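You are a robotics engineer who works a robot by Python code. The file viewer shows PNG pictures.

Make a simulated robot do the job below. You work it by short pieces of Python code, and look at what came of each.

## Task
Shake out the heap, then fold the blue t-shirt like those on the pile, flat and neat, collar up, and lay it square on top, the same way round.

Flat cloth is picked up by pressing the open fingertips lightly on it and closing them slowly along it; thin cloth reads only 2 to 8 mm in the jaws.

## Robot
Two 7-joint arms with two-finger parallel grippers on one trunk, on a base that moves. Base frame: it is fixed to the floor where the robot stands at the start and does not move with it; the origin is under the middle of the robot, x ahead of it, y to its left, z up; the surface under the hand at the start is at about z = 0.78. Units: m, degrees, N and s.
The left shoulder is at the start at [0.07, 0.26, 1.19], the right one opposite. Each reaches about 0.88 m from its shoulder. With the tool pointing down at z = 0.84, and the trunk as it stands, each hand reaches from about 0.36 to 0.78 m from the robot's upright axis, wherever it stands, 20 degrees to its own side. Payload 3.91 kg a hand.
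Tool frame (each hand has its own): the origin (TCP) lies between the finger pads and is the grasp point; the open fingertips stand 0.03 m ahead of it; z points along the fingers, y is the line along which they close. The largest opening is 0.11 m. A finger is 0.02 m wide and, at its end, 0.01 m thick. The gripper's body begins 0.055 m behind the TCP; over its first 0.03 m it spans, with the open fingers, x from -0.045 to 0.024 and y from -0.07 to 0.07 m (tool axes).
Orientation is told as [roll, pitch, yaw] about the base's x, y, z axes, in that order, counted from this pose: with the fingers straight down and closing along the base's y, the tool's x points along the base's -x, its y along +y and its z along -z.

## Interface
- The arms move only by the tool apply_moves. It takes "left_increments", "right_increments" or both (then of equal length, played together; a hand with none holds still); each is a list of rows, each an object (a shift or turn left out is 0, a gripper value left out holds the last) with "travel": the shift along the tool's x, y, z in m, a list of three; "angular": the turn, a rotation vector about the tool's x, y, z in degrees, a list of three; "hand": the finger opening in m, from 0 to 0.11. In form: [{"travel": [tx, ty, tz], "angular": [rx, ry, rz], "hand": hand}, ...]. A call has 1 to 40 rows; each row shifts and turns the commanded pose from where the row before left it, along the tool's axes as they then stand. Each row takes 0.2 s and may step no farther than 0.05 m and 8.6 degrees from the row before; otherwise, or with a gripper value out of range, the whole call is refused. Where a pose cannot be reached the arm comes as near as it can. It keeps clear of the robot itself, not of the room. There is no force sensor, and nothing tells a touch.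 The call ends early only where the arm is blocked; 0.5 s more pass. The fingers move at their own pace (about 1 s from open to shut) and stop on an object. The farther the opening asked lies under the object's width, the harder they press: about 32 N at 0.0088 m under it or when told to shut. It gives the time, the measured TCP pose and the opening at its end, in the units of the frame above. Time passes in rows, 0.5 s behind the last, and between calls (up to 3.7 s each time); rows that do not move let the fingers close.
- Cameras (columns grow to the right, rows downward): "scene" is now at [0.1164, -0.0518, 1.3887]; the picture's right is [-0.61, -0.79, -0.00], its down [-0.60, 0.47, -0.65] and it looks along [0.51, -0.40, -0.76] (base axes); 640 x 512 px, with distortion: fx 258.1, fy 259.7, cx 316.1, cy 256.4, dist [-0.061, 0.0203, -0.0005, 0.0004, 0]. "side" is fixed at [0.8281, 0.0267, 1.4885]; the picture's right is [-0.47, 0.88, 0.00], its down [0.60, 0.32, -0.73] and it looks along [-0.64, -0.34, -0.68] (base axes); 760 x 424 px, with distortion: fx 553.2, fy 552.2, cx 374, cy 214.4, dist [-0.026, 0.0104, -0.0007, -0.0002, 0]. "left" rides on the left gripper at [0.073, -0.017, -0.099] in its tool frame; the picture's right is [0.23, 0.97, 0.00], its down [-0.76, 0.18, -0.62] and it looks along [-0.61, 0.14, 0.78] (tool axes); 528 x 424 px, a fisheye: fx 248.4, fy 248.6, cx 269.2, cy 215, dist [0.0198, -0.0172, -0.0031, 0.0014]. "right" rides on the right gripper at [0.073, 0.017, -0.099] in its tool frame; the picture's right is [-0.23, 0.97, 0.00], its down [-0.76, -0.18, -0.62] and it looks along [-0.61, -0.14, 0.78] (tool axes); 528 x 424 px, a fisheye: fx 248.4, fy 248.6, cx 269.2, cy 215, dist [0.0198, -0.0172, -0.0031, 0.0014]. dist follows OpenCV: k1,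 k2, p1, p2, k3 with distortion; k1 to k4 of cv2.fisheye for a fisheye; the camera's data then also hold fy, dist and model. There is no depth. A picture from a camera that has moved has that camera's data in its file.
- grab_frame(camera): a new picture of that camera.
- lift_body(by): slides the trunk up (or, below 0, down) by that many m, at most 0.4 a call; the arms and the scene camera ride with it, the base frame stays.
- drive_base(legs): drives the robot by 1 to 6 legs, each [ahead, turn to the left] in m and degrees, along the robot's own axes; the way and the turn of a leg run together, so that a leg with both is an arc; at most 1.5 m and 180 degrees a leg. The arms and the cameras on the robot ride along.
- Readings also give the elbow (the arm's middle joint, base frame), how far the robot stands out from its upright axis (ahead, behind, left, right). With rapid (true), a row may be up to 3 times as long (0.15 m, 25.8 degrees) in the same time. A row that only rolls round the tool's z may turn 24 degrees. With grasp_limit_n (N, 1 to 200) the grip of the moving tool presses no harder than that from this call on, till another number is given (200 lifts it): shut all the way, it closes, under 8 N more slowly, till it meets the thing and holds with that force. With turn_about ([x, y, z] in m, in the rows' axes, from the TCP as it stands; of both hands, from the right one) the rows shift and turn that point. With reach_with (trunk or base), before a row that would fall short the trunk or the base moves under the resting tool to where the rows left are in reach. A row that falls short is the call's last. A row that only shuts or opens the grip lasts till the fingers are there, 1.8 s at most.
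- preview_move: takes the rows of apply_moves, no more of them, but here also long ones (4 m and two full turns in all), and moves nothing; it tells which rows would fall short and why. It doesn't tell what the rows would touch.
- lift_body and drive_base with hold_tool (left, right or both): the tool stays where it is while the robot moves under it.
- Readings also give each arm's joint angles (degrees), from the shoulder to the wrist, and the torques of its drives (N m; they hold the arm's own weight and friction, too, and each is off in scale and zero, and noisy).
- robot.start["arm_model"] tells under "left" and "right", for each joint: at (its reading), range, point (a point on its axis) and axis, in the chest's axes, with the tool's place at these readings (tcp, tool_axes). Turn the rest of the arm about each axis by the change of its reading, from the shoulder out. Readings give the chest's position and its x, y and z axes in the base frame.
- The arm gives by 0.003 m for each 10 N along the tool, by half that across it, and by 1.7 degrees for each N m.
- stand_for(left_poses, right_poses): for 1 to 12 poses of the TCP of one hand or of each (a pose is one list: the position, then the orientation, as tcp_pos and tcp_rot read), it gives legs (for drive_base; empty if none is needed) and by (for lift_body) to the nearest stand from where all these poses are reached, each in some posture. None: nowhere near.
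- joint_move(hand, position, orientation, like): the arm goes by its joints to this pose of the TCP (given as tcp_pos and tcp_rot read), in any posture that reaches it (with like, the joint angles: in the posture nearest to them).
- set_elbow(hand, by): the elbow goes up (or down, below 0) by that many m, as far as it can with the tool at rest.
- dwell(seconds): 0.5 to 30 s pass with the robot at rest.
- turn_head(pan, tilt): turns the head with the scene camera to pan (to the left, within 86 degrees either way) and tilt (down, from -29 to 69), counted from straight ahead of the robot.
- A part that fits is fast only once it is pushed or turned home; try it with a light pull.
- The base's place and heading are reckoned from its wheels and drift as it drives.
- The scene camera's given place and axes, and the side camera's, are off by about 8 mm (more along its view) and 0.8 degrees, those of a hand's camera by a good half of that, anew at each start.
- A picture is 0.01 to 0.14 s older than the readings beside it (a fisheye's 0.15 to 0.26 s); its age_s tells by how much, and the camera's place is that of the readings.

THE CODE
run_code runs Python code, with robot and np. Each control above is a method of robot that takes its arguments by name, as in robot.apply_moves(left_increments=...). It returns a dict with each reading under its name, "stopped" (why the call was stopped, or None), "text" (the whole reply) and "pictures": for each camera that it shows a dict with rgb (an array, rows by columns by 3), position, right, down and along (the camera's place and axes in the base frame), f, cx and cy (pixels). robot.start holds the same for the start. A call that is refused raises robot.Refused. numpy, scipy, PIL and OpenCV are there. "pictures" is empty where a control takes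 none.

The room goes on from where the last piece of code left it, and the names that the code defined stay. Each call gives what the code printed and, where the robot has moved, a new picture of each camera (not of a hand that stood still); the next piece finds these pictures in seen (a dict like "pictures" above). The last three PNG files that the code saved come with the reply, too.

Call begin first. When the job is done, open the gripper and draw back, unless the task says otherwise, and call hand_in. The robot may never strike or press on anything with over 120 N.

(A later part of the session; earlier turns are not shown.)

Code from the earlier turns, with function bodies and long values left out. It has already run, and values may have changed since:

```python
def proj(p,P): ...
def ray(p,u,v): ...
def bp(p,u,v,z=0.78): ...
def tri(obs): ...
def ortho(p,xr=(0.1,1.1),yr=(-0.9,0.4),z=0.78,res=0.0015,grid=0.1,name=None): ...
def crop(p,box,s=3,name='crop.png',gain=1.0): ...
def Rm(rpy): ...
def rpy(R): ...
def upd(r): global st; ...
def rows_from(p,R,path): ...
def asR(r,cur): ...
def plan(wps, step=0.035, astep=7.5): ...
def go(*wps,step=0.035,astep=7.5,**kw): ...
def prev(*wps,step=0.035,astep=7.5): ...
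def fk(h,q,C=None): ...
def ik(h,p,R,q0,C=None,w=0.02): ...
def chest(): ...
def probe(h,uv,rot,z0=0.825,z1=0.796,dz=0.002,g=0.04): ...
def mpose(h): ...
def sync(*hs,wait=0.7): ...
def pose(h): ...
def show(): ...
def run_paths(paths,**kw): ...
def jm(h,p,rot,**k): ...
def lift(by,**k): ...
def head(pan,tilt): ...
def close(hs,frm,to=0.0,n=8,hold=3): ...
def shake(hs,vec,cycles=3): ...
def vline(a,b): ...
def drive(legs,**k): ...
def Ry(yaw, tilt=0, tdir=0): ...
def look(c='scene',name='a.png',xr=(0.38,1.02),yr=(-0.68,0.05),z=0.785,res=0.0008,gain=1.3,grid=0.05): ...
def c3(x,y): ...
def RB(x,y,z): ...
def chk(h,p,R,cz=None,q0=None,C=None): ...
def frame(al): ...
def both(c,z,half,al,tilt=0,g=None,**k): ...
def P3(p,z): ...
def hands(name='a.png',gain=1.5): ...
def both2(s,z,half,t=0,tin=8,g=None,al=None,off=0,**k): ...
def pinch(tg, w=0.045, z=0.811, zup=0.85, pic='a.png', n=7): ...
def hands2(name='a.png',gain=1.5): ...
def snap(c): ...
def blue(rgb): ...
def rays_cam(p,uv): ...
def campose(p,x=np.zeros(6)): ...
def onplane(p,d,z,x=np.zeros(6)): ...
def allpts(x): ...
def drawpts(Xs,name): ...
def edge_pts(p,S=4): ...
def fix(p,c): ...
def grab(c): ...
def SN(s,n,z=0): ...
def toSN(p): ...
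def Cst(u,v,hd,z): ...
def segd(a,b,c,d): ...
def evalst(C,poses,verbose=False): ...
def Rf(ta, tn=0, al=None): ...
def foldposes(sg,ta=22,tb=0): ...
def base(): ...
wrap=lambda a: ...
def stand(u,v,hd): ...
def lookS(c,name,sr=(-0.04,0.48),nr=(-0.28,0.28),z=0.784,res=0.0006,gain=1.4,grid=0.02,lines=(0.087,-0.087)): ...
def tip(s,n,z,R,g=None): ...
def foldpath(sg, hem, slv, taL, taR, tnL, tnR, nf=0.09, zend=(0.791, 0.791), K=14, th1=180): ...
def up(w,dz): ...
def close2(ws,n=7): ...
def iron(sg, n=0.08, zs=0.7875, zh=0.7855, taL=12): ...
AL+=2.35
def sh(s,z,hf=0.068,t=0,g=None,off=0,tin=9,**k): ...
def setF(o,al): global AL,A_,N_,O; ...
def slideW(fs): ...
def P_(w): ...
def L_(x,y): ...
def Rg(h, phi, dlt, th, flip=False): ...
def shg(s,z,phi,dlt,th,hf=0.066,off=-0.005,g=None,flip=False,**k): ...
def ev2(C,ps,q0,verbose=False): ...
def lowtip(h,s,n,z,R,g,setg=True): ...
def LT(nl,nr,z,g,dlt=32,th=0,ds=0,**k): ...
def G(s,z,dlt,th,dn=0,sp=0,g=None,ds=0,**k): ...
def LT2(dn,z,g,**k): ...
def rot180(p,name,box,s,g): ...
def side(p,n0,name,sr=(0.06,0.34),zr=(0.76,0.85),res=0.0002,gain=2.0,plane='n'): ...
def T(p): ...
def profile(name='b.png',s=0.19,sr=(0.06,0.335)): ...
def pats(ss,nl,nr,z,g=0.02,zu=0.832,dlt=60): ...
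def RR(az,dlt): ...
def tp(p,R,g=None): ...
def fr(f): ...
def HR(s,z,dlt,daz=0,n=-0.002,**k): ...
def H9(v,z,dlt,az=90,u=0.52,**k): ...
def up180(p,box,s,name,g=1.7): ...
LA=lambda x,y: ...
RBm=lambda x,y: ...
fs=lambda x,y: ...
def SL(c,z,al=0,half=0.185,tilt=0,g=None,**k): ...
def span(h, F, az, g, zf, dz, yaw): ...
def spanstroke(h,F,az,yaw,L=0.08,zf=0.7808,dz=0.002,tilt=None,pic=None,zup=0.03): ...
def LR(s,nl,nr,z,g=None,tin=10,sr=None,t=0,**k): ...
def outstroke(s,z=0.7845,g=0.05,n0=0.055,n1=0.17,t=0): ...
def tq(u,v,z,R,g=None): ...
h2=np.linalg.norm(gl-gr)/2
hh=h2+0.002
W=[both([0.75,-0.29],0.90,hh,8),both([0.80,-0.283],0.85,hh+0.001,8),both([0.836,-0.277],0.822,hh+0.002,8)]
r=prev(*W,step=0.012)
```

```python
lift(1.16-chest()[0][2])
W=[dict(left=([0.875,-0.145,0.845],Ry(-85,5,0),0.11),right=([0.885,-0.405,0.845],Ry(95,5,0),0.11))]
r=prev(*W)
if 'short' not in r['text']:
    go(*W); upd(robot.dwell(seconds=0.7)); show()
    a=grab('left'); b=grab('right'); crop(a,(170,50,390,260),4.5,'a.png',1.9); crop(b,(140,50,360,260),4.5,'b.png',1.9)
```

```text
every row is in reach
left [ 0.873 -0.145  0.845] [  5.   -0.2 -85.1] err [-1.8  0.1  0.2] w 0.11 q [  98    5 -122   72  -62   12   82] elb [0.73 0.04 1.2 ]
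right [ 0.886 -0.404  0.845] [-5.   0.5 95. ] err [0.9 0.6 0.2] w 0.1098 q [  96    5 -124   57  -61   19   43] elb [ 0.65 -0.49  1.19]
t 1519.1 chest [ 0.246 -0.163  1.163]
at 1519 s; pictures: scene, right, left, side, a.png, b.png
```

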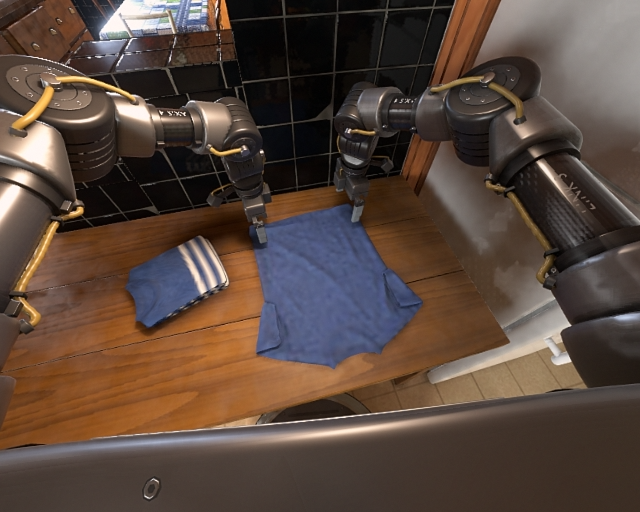

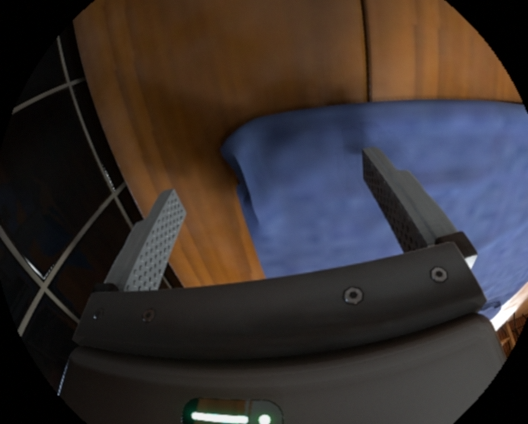

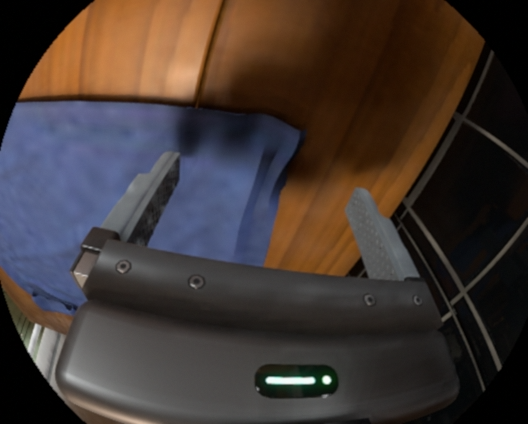

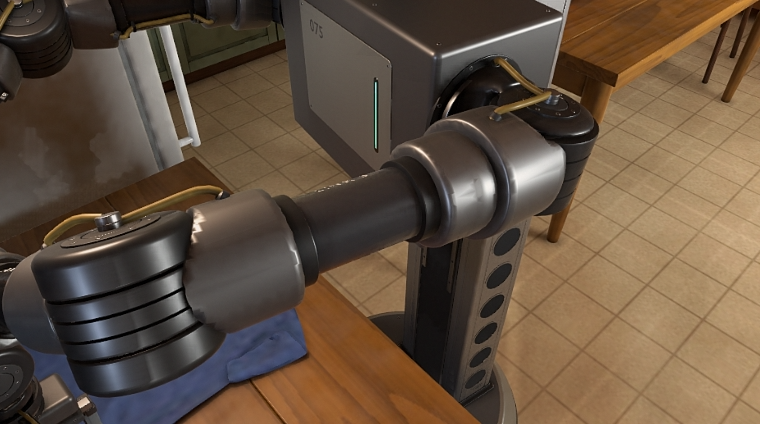

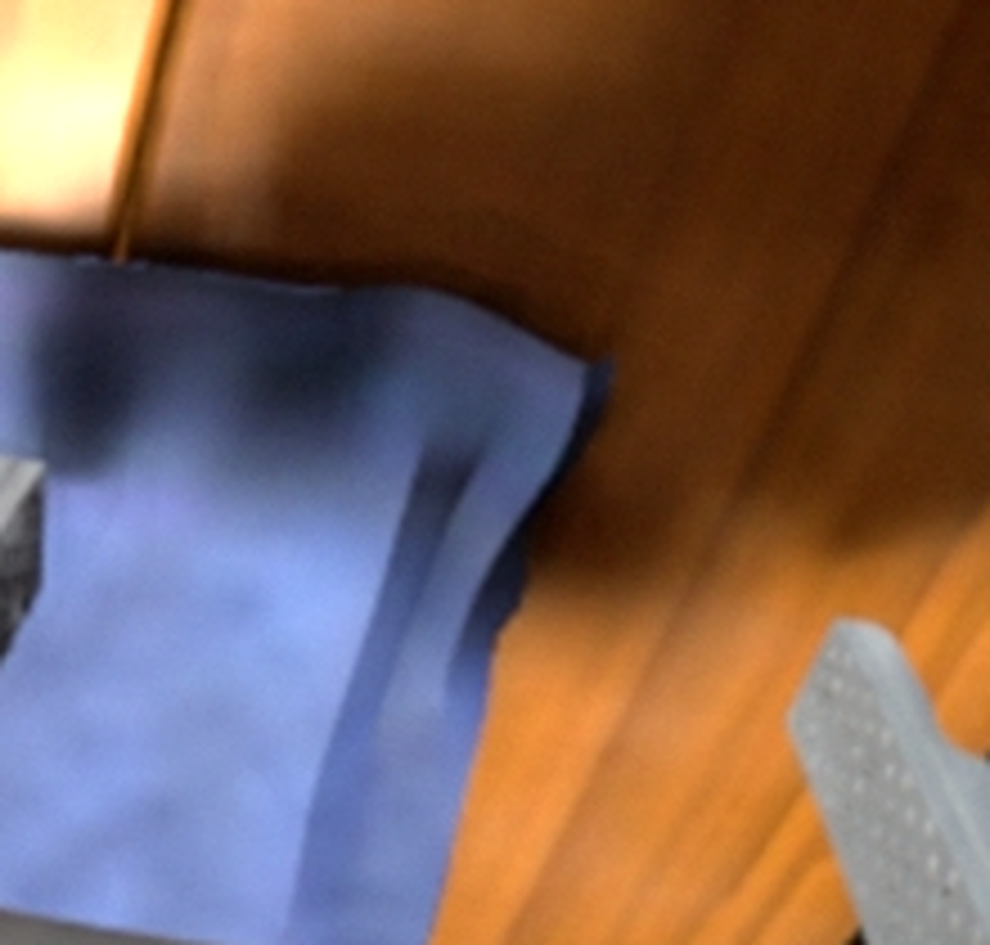

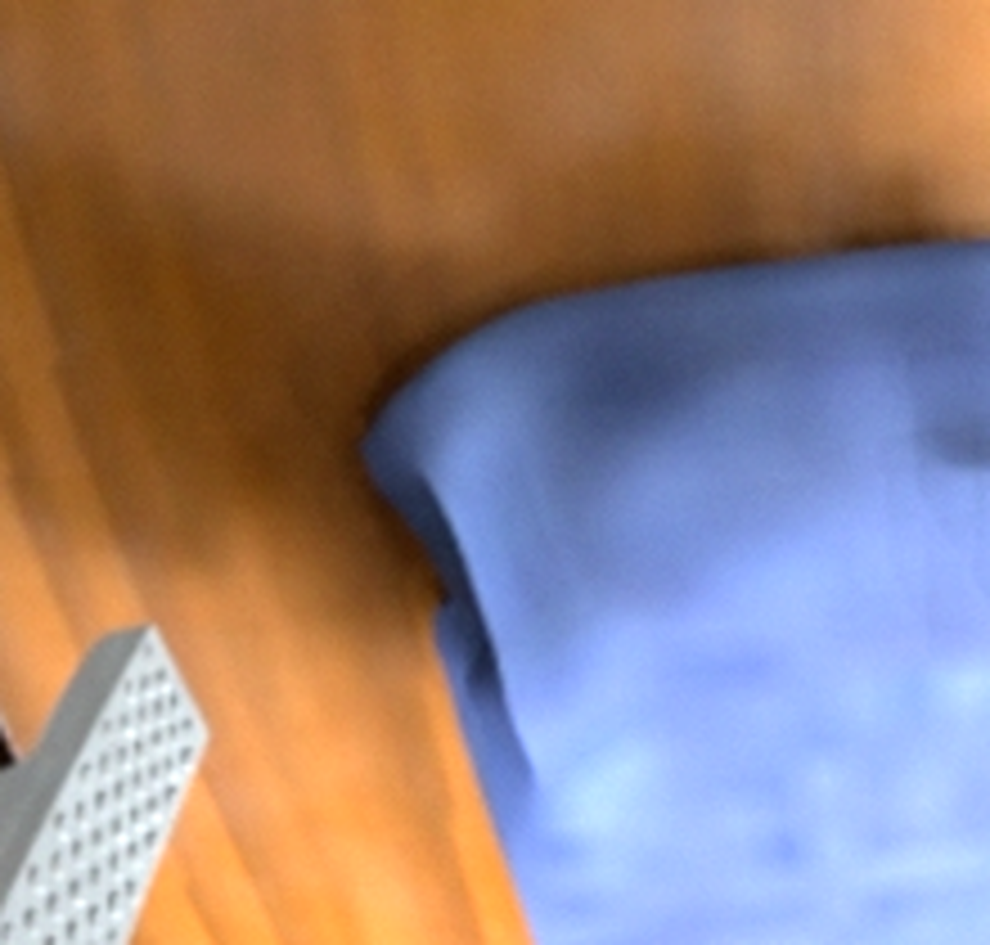

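```python
def spans2(spec,L=0.075,zf=0.7808,dz=0.002,zup=0.03,test=True):
    S=lambda g,z,d:{h:span(h,F,az,g,z,d,yaw) for h,(F,az,yaw) in spec.items()}
    h0=list(spec)[0]
    W1=[S(0.0,zf+zup,0.0005),{h0:(None,),'n':4},dict(S(0.0,zf,0.0005),step=0.008),{h0:(None,),'n':2}]
    W2=[S(g,zf,min(dz,0.06*(g+0.01))) for g in np.linspace(0,L,13)[1:]]+[{h0:(None,),'n':2}]
    W3=[dict(S(L,zf+zup,dz),step=0.012)]
    r=prev(*W1,*W2,*W3)
    if 'short' in r['text']: return False
    go(*W1); go(*W2); show(); go(*W3); return True
if spans2({'left':([0.842,-0.135],10,-80),'right':([0.866,-0.412],-6,84)},L=0.068):
    go(dict(left=([0.875,-0.145,0.845],Ry(-85,5,0),0.11),right=([0.885,-0.405,0.845],Ry(95,5,0),0.11))); upd(robot.dwell(seconds=0.7))
    a=grab('left'); b=grab('right'); crop(a,(170,50,390,260),4.5,'a.png',1.9); crop(b,(140,50,360,260),4.5,'b.png',1.9)
```

```text
every row is in reach
left [ 0.879 -0.128  0.814] [  1.2   0.1 -79.9] err [-0.6  0.4  2.4] w 0.0679 q [  95    6 -123   66  -61   16   82] elb [0.73 0.04 1.17]
right [ 0.904 -0.417  0.814] [-1.3  0.  83.9] err [-0.3 -0.7  2. ] w 0.0684 q [  90   -4 -133   34  -61   34   45] elb [ 0.66 -0.44  1.14]
t 1524.5 chest [ 0.246 -0.165  1.16 ]
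at 1527 s; pictures: scene, side, a.png, b.png
```

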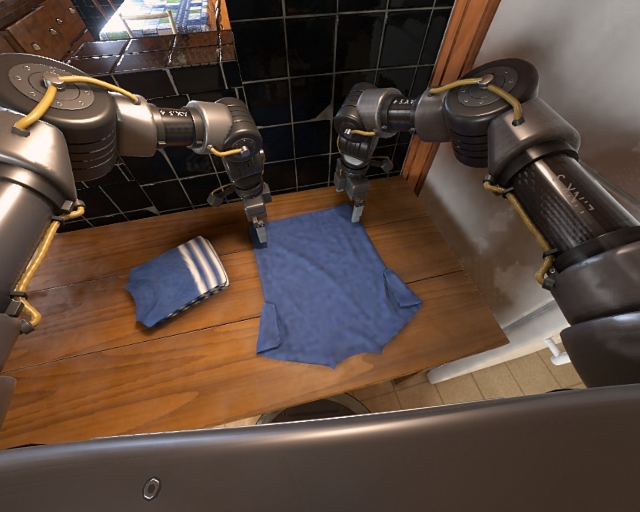

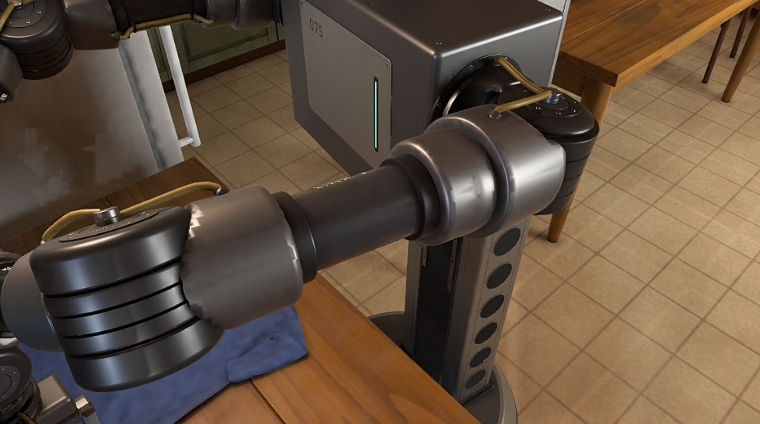

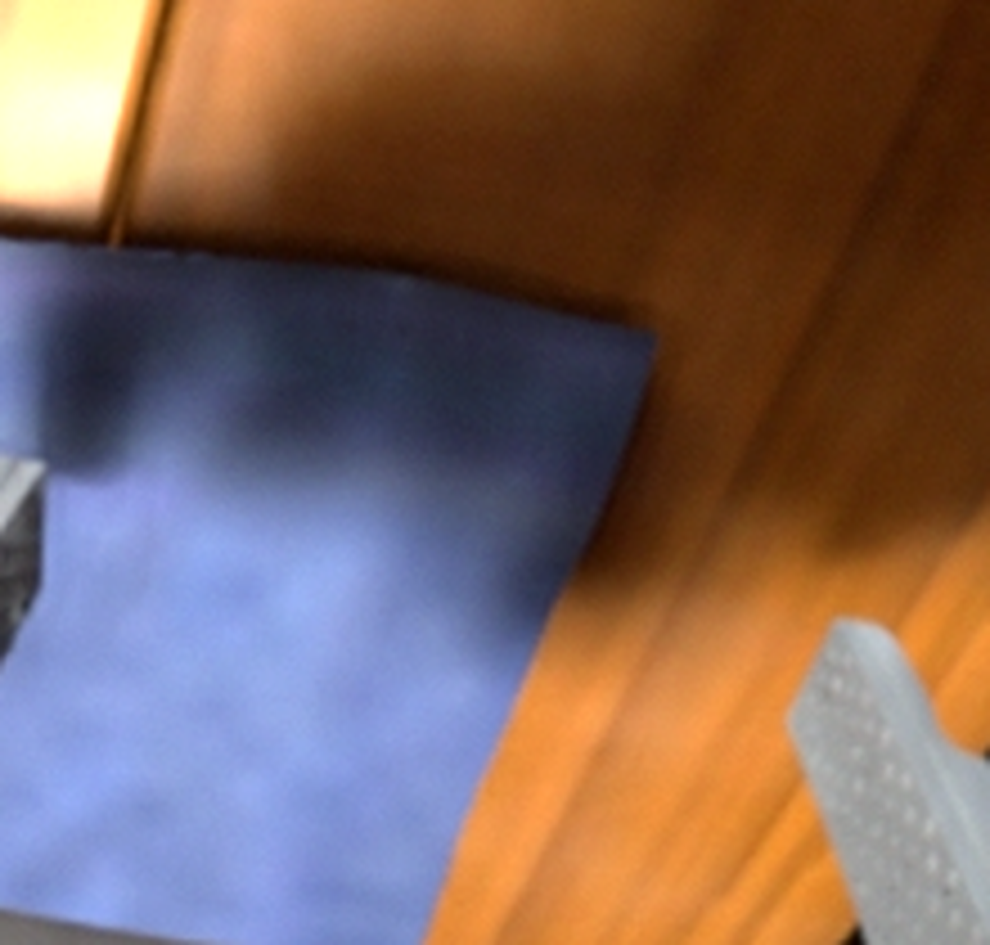

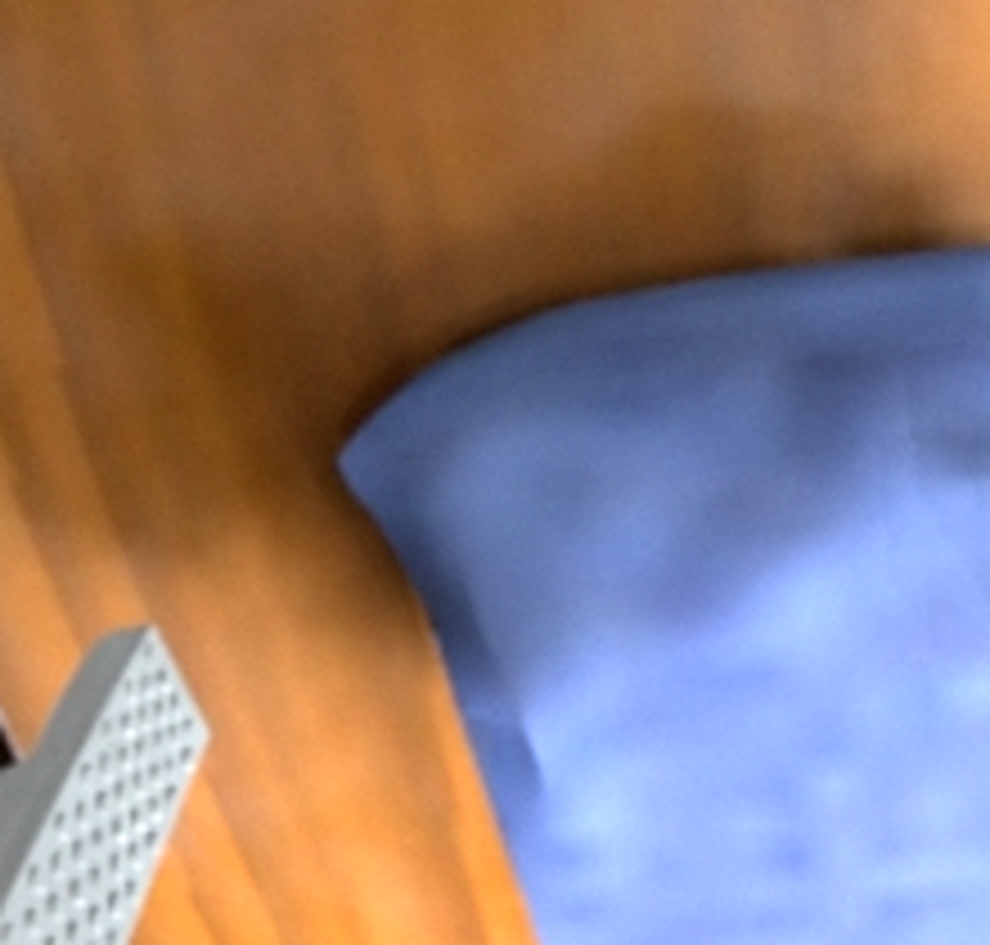

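```python
spans2({'right':([0.868,-0.385],3,93)},L=0.06)
spans2({'right':([0.878,-0.398],-42,48)},L=0.055)
go(dict(right=([0.885,-0.405,0.845],Ry(95,5,0),0.11))); upd(robot.dwell(seconds=0.7))
b=grab('right'); crop(b,(140,50,360,260),4.5,'b.png',1.9)
```

```text
every row is in reach
left [ 0.875 -0.145  0.845] [  4.9  -0.3 -84.8] err [ 0.1 -0.2  0.4] w 0.11 q [  98    5 -123   71  -61   13   82] elb [0.73 0.03 1.2 ]
right [ 0.902 -0.385  0.812] [-1.4  0.  92.6] err [-0.3 -2.1  0.7] w 0.0598 q [  89   -7 -133   33  -61   33   38] elb [ 0.66 -0.42  1.14]
t 1532.5 chest [ 0.245 -0.164  1.164]
every row is in reach
left [ 0.875 -0.145  0.845] [  4.8  -0.3 -84.9] err [ 0.  -0.1  0.4] w 0.11 q [  99    5 -123   72  -61   13   82] elb [0.73 0.03 1.2 ]
right [ 0.901 -0.419  0.813] [-1.6 -0.1 47.8] err [0.  0.3 1.2] w 0.0549 q [  87   -5 -126   26  -69   28   72] elb [ 0.66 -0.43  1.12]
t 1539.8 chest [ 0.245 -0.165  1.163]
at 1543 s; pictures: scene, side, b.png
```

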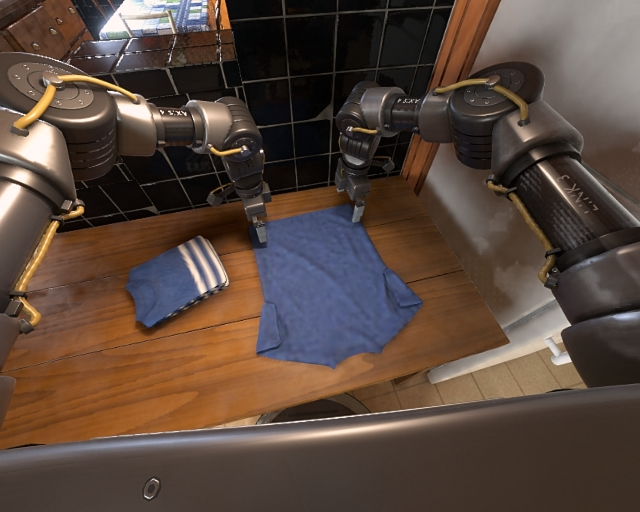

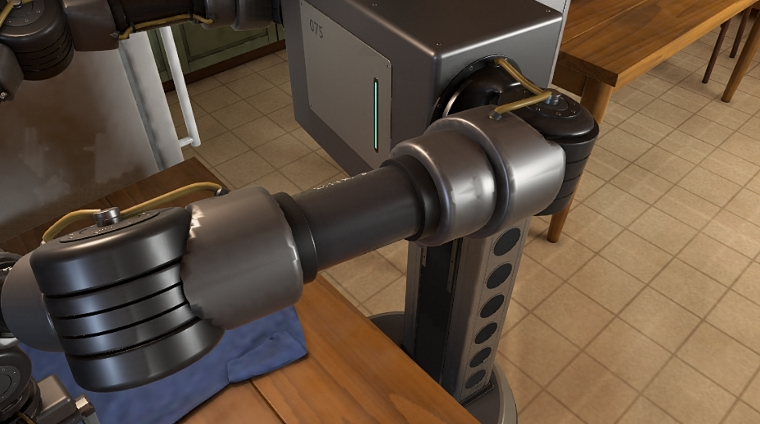

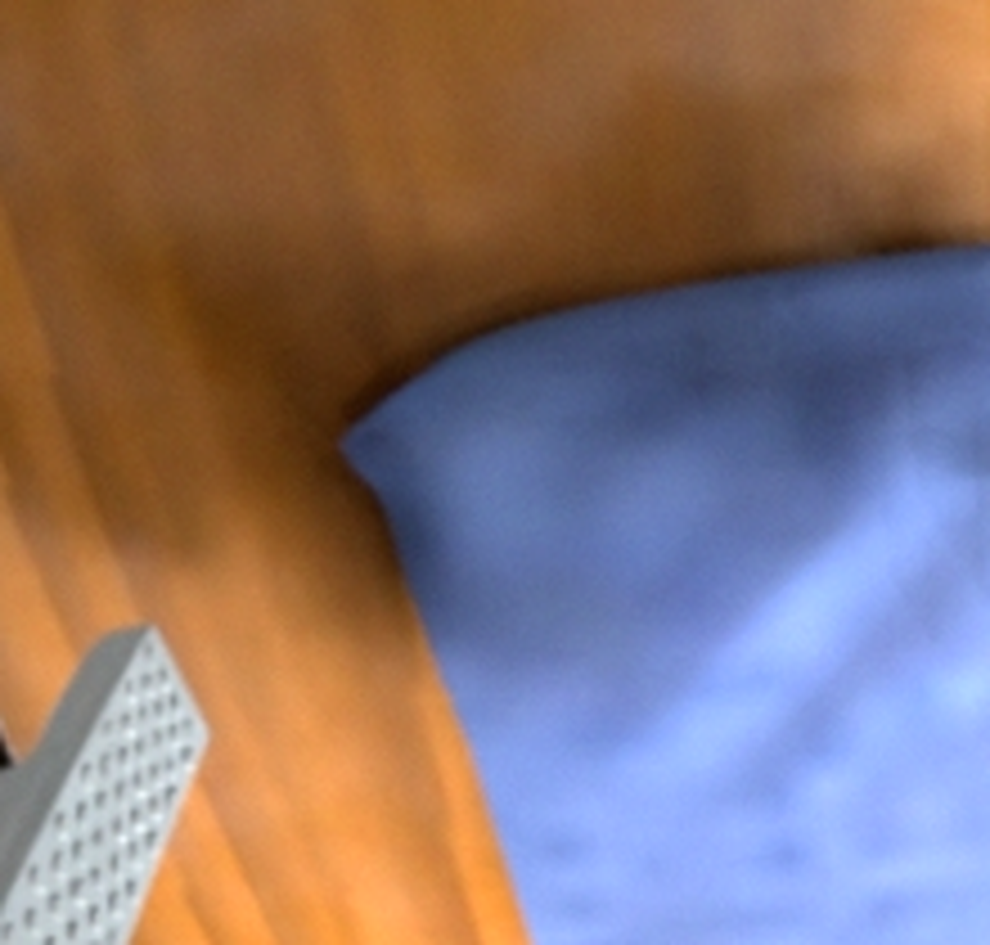

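```python
go(dict(left=([0.78,-0.14,0.93],[0,0,-90]),right=([0.78,-0.42,0.93],[0,0,95])))
drive([[-0.12,0]]); lift(1.21-chest()[0][2])
go(dict(left=([0.56,-0.14,0.89],[0,0,-95]),right=([0.59,-0.43,0.89],[0,0,100])))
head(-5,58); upd(robot.dwell(seconds=0.7)); show(); print(np.round(base(),3))
PL=look('left','a.png',xr=(0.44,0.70),yr=(-0.26,-0.02),res=0.0003,gain=1.4,grid=0.02)
PR=look('right','b.png',xr=(0.46,0.72),yr=(-0.56,-0.32),res=0.0003,gain=1.7,grid=0.02)
```

```text
off right [-0.003 -0.004  0.002] 0.1
left [ 0.561 -0.139  0.889] [ -0.1   0.2 -94.9] err [ 1.5  0.8 -1.4] w 0.11 q [ 100    7 -115  113  -64    0  107] elb [0.61 0.07 1.26]
right [ 0.592 -0.432  0.887] [ -0.1   0.2 100. ] err [ 1.6 -2.  -3.3] w 0.1095 q [  99   28 -117  106  -66    1   58] elb [ 0.48 -0.61  1.25]
t 1552.9 chest [ 0.129 -0.146  1.209]
[ 0.128 -0.147 -8.4  ]
at 1553 s; pictures: scene, right, left, side, a.png, b.png
```

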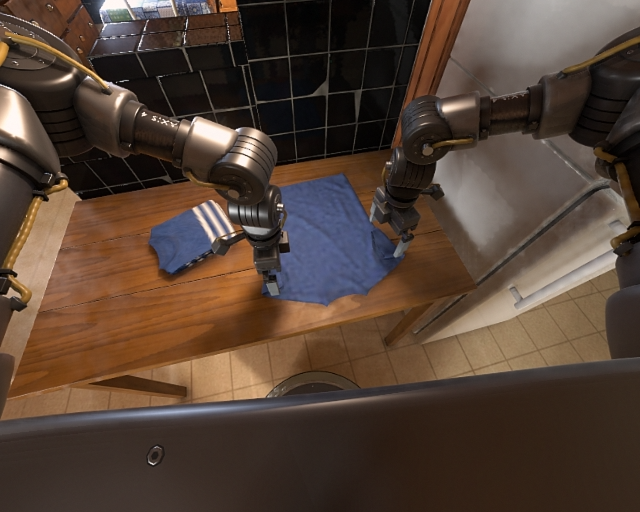

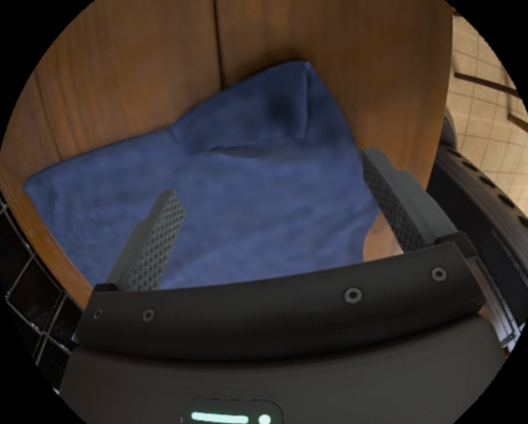

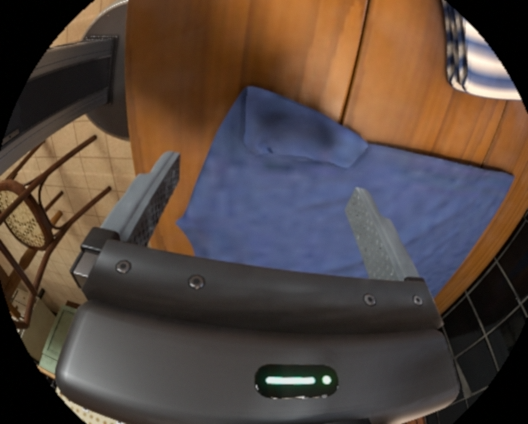

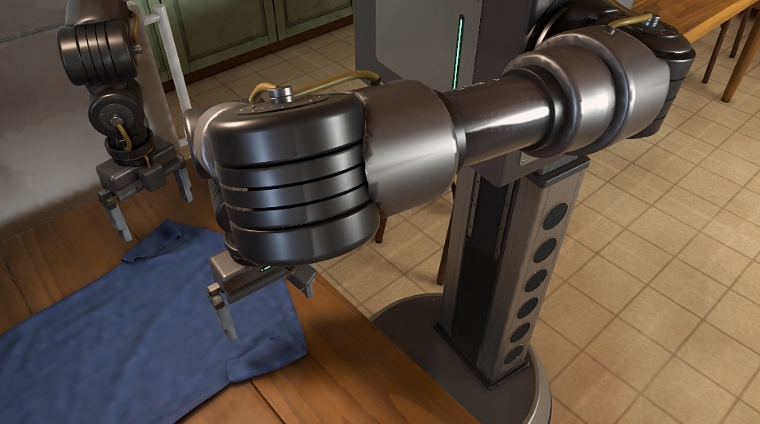

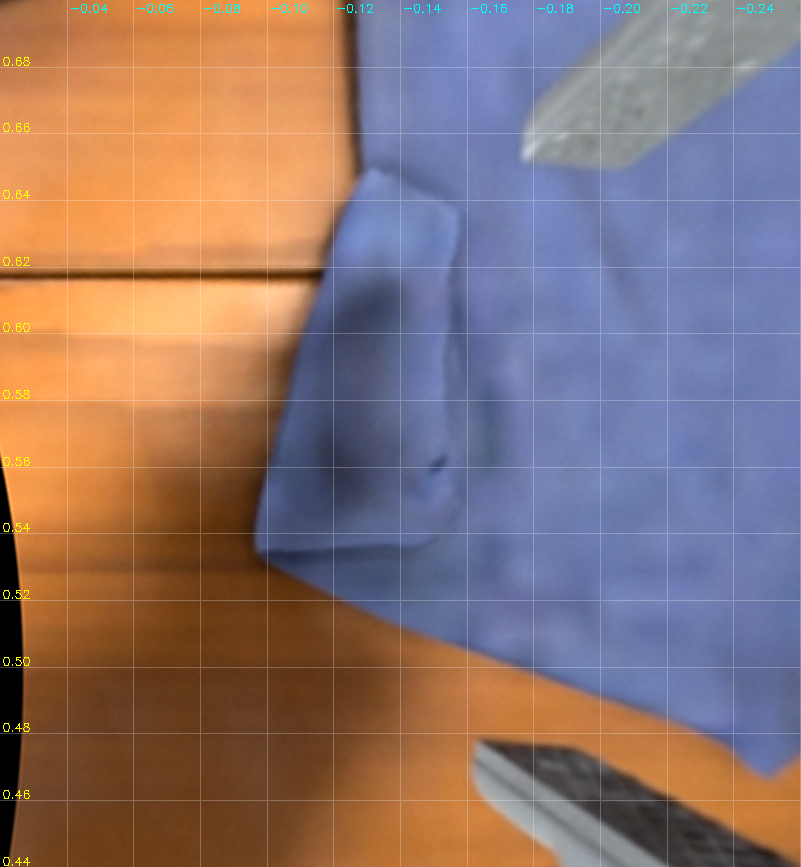

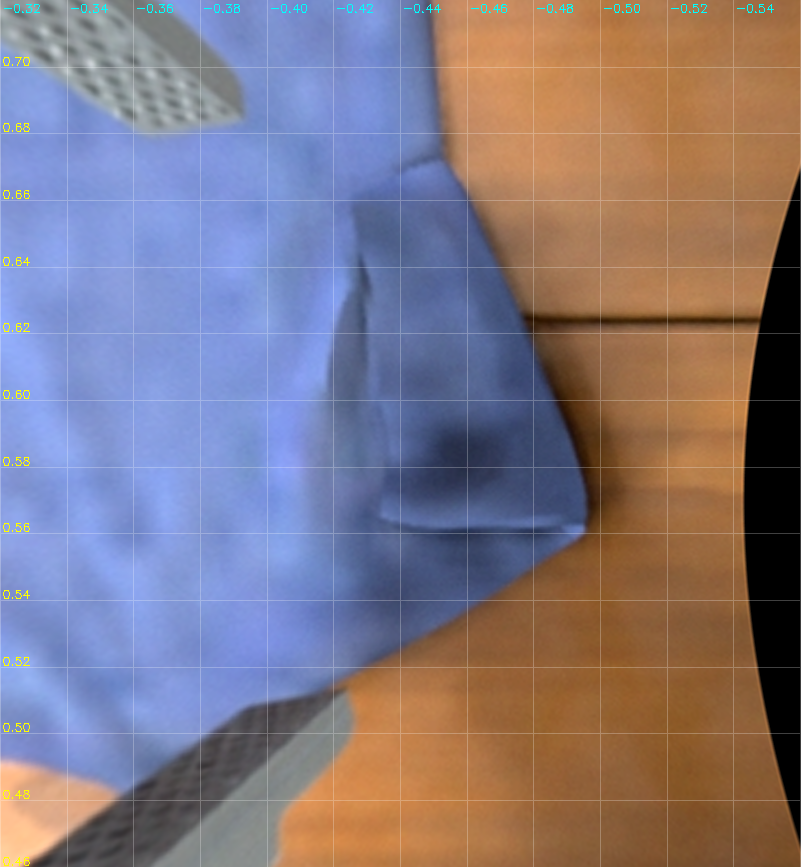

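```python
go(dict(left=([0.57,-0.15,0.87],[0,0,-150],0.0),right=([0.59,-0.42,0.87],[0,0,150],0.0)))
if spans2({'left':([0.570,-0.180],76,-194),'right':([0.588,-0.408],-68,202)},L=0.11,dz=0.003):
    go(dict(left=([0.57,-0.12,0.89],[0,0,-150],0.11),right=([0.60,-0.45,0.89],[0,0,150],0.11)),dict(left=([0.57,-0.12,0.89],[0,0,-95],0.11),right=([0.60,-0.45,0.89],[0,0,100],0.11)))
    upd(robot.dwell(seconds=0.7))
    PL=look('left','a.png',xr=(0.44,0.70),yr=(-0.26,-0.02),res=0.0003,gain=1.4,grid=0.02)
    PR=look('right','b.png',xr=(0.46,0.72),yr=(-0.58,-0.34),res=0.0003,gain=1.7,grid=0.02)
```

```text
every row is in reach
left [ 0.585 -0.122  0.813] [ -0.8   0.1 166.2] err [0.2 0.3 1. ] w 0.1098 q [  93    6 -126  103  -56   -5   -1] elb [0.61 0.06 1.22]
right [ 0.611 -0.461  0.812] [   0.7   -0.1 -158. ] err [ 0.6  1.8 -0.1] w 0.1101 q [  92   27 -124   94  -57   -2  -53] elb [ 0.49 -0.61  1.21]
t 1561.9 chest [ 0.127 -0.147  1.216]
at 1567 s; pictures: scene, right, left, side, a.png, b.png
```

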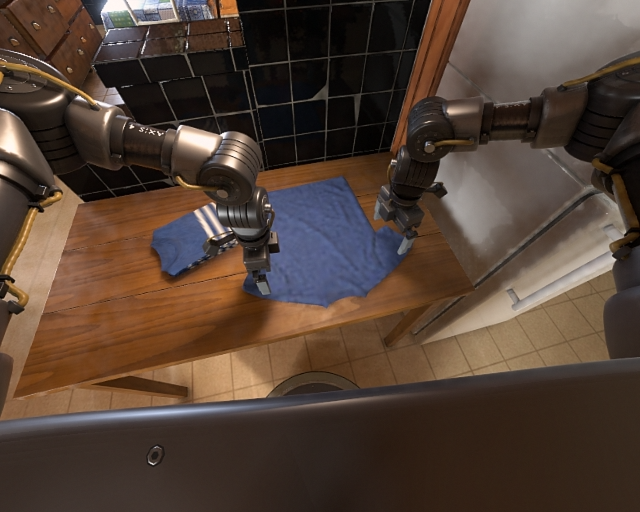

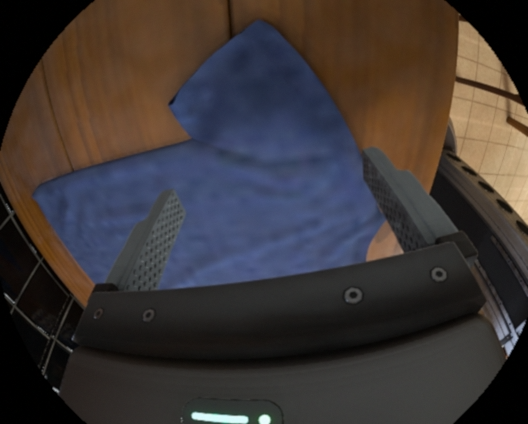

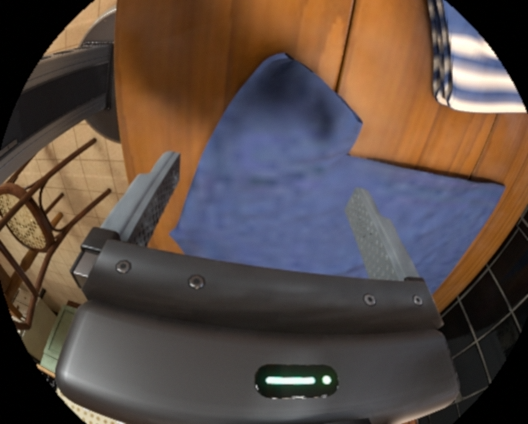

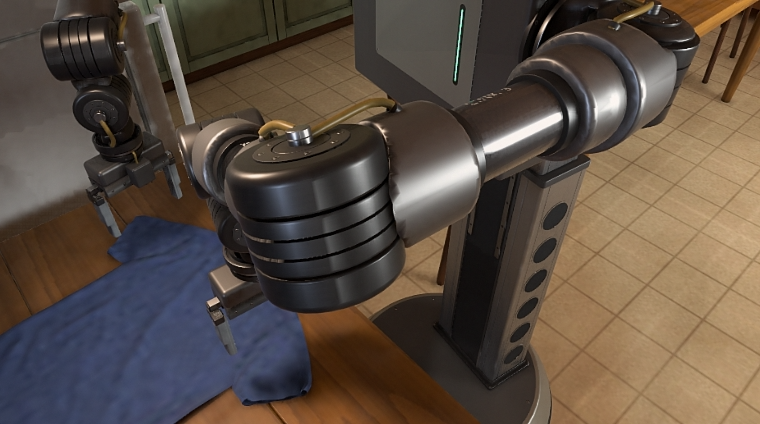

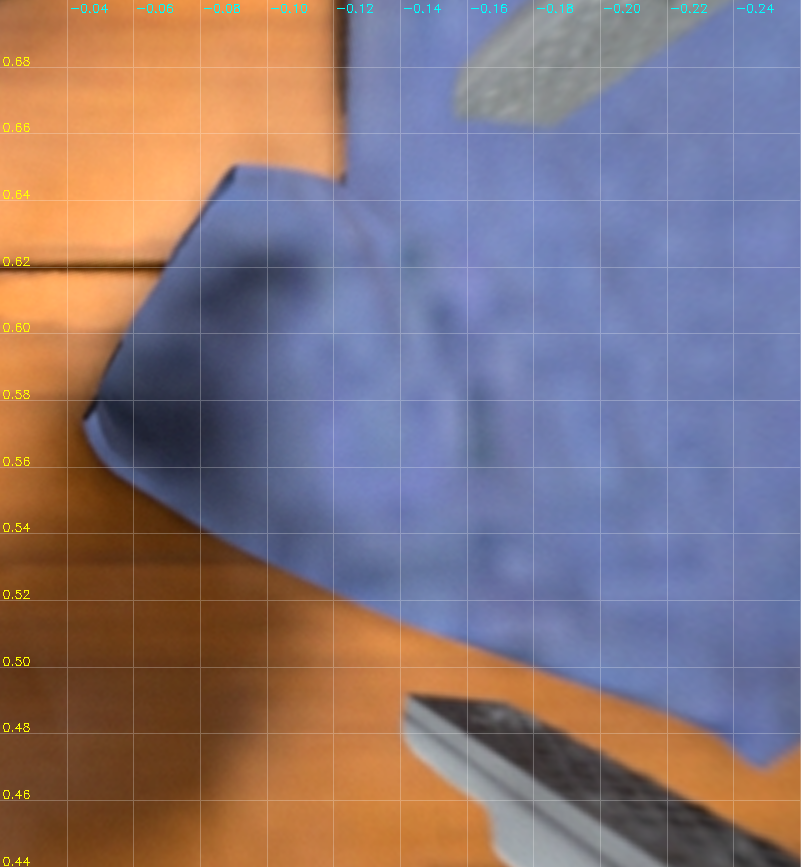

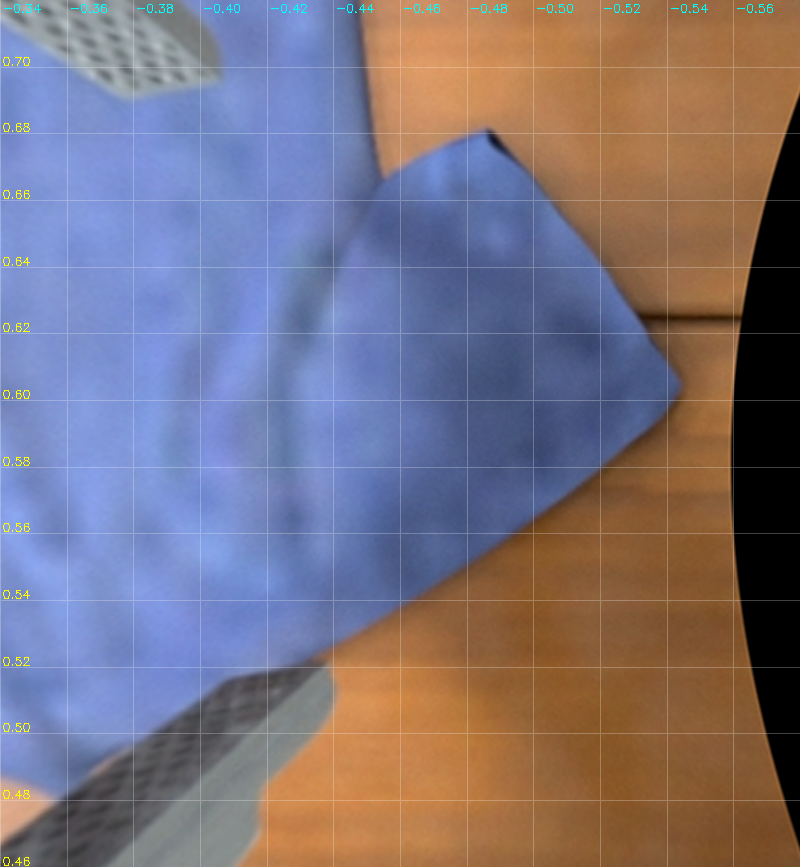

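```python
go(dict(left=([0.565,-0.10,0.87],[0,0,-150],0.0)))
spans2({'left':([0.556,-0.102],70,-200)},L=0.07,dz=0.002)
setF([0.4765,-0.303],4.2)
for u,v,hd in[(0.245,-0.10,-35),(0.25,-0.11,-38),(0.24,-0.09,-38),(0.25,-0.12,-33)]:
    print(u,v,hd,[tuple(map(float,evalst(Cst(u,v,hd,z),foldposes(-1,18)))) for z in(1.14,1.18)])
for u,v,hd in[(0.23,-0.02,-25),(0.23,-0.0,-28),(0.22,-0.03,-25),(0.24,0.0,-30)]:
    print(u,v,hd,[tuple(map(float,evalst(Cst(u,v,hd,z),foldposes(1,18)))) for z in(1.15,1.2)])
```

```text
every row is in reach
left [ 0.569 -0.066  0.812] [ -0.9   0.  160.2] err [-0.4 -0.8  0.7] w 0.0703 q [  93   14 -126  112  -57  -11   -8] elb [0.62 0.12 1.21]
right [ 0.602 -0.45   0.889] [  0.    0.1 100.2] err [ 1.7  0.5 -0.8] w 0.1101 q [  96   30 -112  102  -70    1   53] elb [ 0.47 -0.63  1.24]
t 1575.5 chest [ 0.129 -0.147  1.214]
0.245 -0.1 -35 [(1.01, 0.204, -0.6), (1.12, 0.204, -0.6)]
0.25 -0.11 -38 [(1.3, 0.211, -0.59), (1.31, 0.211, -0.59)]
0.24 -0.09 -38 [(1.13, 0.206, -0.57), (1.15, 0.205, -0.57)]
0.25 -0.12 -33 [(1.03, 0.206, -0.62), (1.05, 0.206, -0.62)]
0.23 -0.02 -25 [(0.98, 0.205, -0.53), (0.98, 0.204, -0.53)]
0.23 -0.0 -28 [(0.98, 0.206, -0.51), (0.98, 0.206, -0.51)]
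0.22 -0.03 -25 [(1.0, 0.203, -0.53), (1.0, 0.202, -0.53)]
0.24 0.0 -30 [(0.99, 0.211, -0.51), (0.99, 0.211, -0.51)]
at 1577 s; pictures: scene, left, side
```

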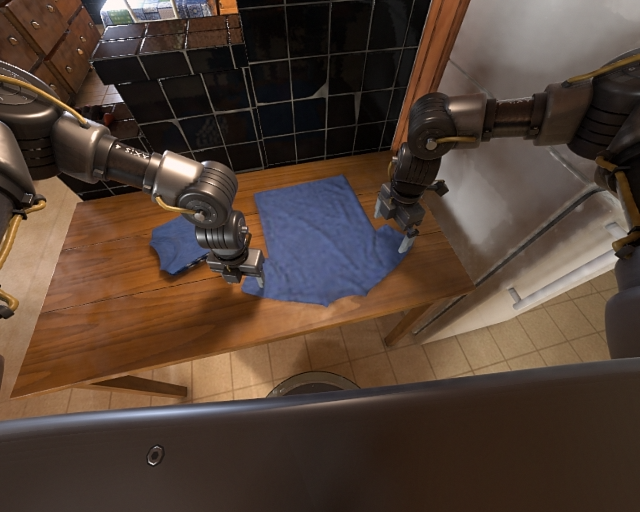

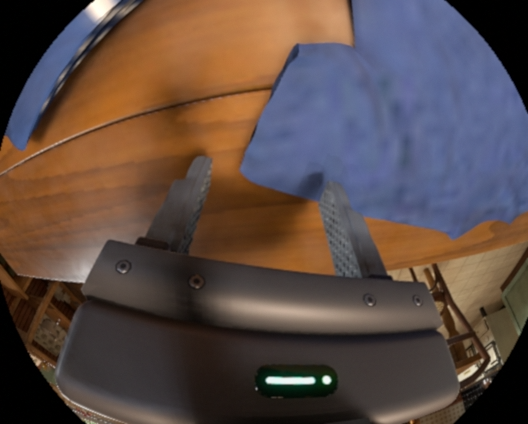

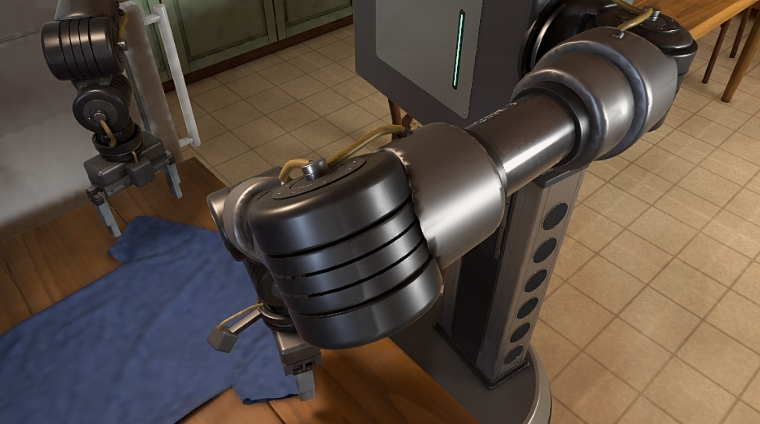

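```python
W=[dict(left=(SN(0.08,0.17,0.87),Ry(-140),0.03)),LR(0.07,0.115,-0.115,0.81,0.03,tin=0),dict(left=(None,),n=3),LR(0.07,0.115,-0.115,0.781,tin=0,step=0.009),dict(left=(None,),n=1),
   LR(0.028,0.115,-0.115,0.781,tin=0,step=0.007),dict(left=(None,),n=1),LR(0.028,0.115,-0.115,0.82,tin=0,step=0.015)]
r=prev(*W)
if 'short' not in r['text']:
    go(*W); setF(SN(-0.042,0),AL)
    go(dict(left=(RB(0.50,0.2,1.0),[0,0,-150],0.11),right=(RB(0.47,-0.13,1.0),[0,0,140],0.11)))
    for u,v,hd in[(0.245,-0.10,-35),(0.23,-0.10,-35),(0.24,-0.12,-33),(0.22,-0.11,-33)]:
        print(u,v,hd,[tuple(map(float,evalst(Cst(u,v,hd,z),foldposes(-1,18)))) for z in(1.14,1.18)])
    head(-12,55); upd(robot.dwell(seconds=0.5)); lookS('scene','a.png',gain=1.4)
```

```text
every row is in reach
0.245 -0.1 -35 [(1.0, 0.213, -0.62), (1.0, 0.214, -0.62)]
0.23 -0.1 -35 [(1.0, 0.211, -0.61), (1.0, 0.211, -0.61)]
0.24 -0.12 -33 [(1.0, 0.213, -0.64), (1.0, 0.213, -0.64)]
0.22 -0.11 -33 [(1.0, 0.207, -0.62), (1.03, 0.207, -0.62)]
at 1588 s; pictures: scene, right, left, side, a.png
```

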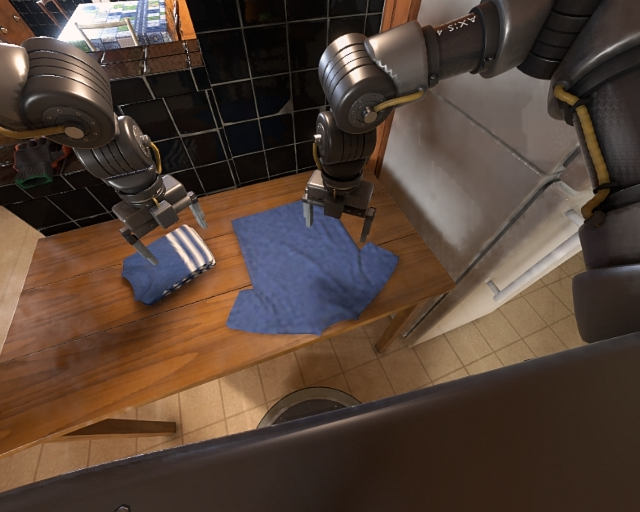

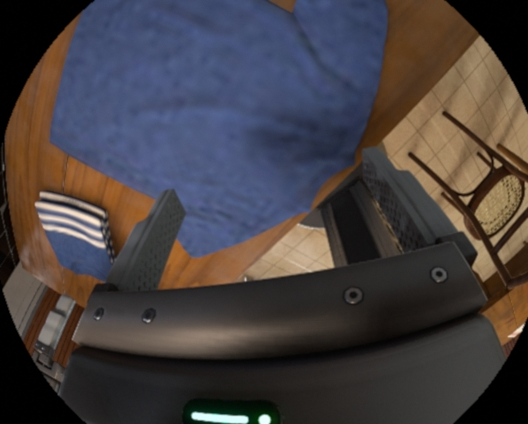

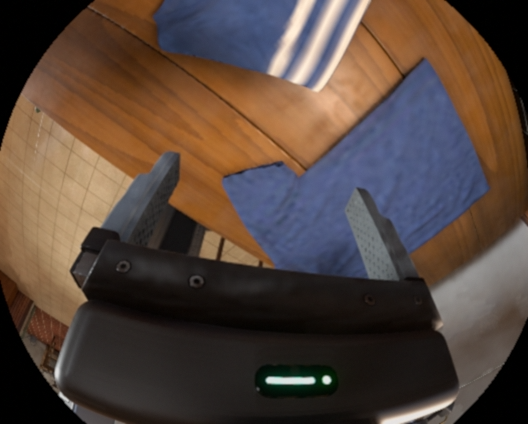

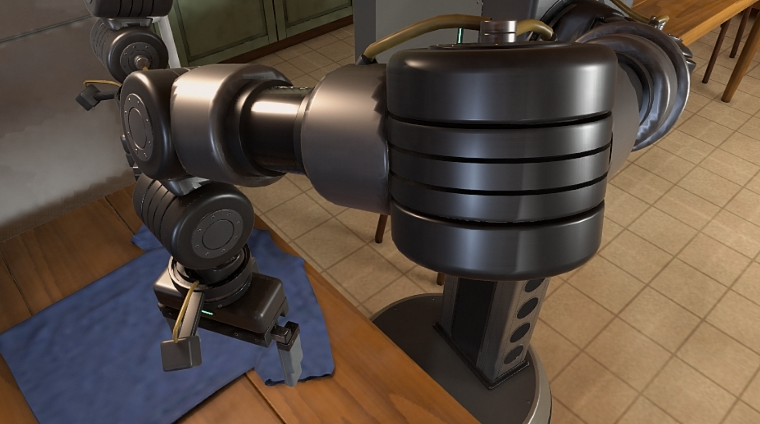

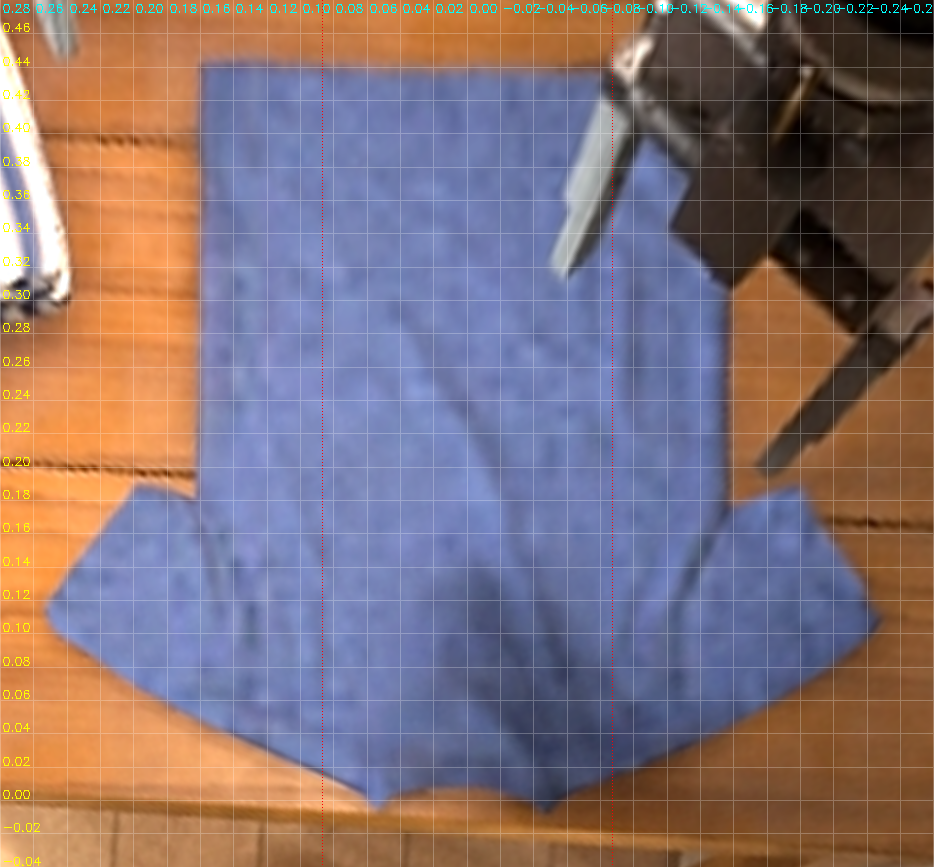

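```python
lift(1.16-chest()[0][2])
stand(0.235,-0.10,-35)
W=[dict(left=tip(0.38,-0.10,0.88,Rf(18),0.11),right=tip(0.13,-0.18,0.88,Rf(0),0.11))]
r=prev(*W)
if 'short' not in r['text']:
    go(*W); head(8,55); upd(robot.dwell(seconds=0.7)); show()
    lookS('left','a.png',sr=(0.25,0.5),nr=(-0.2,0.18),res=0.0004,gain=1.7); lookS('right','b.png',sr=(-0.02,0.25),nr=(-0.28,0.1),res=0.0004,gain=1.7);
```

```text
legs 32.2 0.117
base [  0.237  -0.1   -36.3  ]
every row is in reach
left [ 0.809 -0.379  0.908] [  -0.1   18.  -176.2] err [-2.9 -0.2 -0.9] w 0.1099 q [ 106    0 -123   76  -70    7   25] elb [ 0.73 -0.17  1.25]
right [ 0.578 -0.476  0.91 ] [   0.1    0.  -175.6] err [ 0.1  0.3 -0.2] w 0.1098 q [ 111   11 -120  105  -60   14  -39] elb [ 0.4  -0.6   1.28]
t 1602.5 chest [ 0.238 -0.1    1.159]
at 1602 s; pictures: scene, right, left, side, a.png, b.png
```

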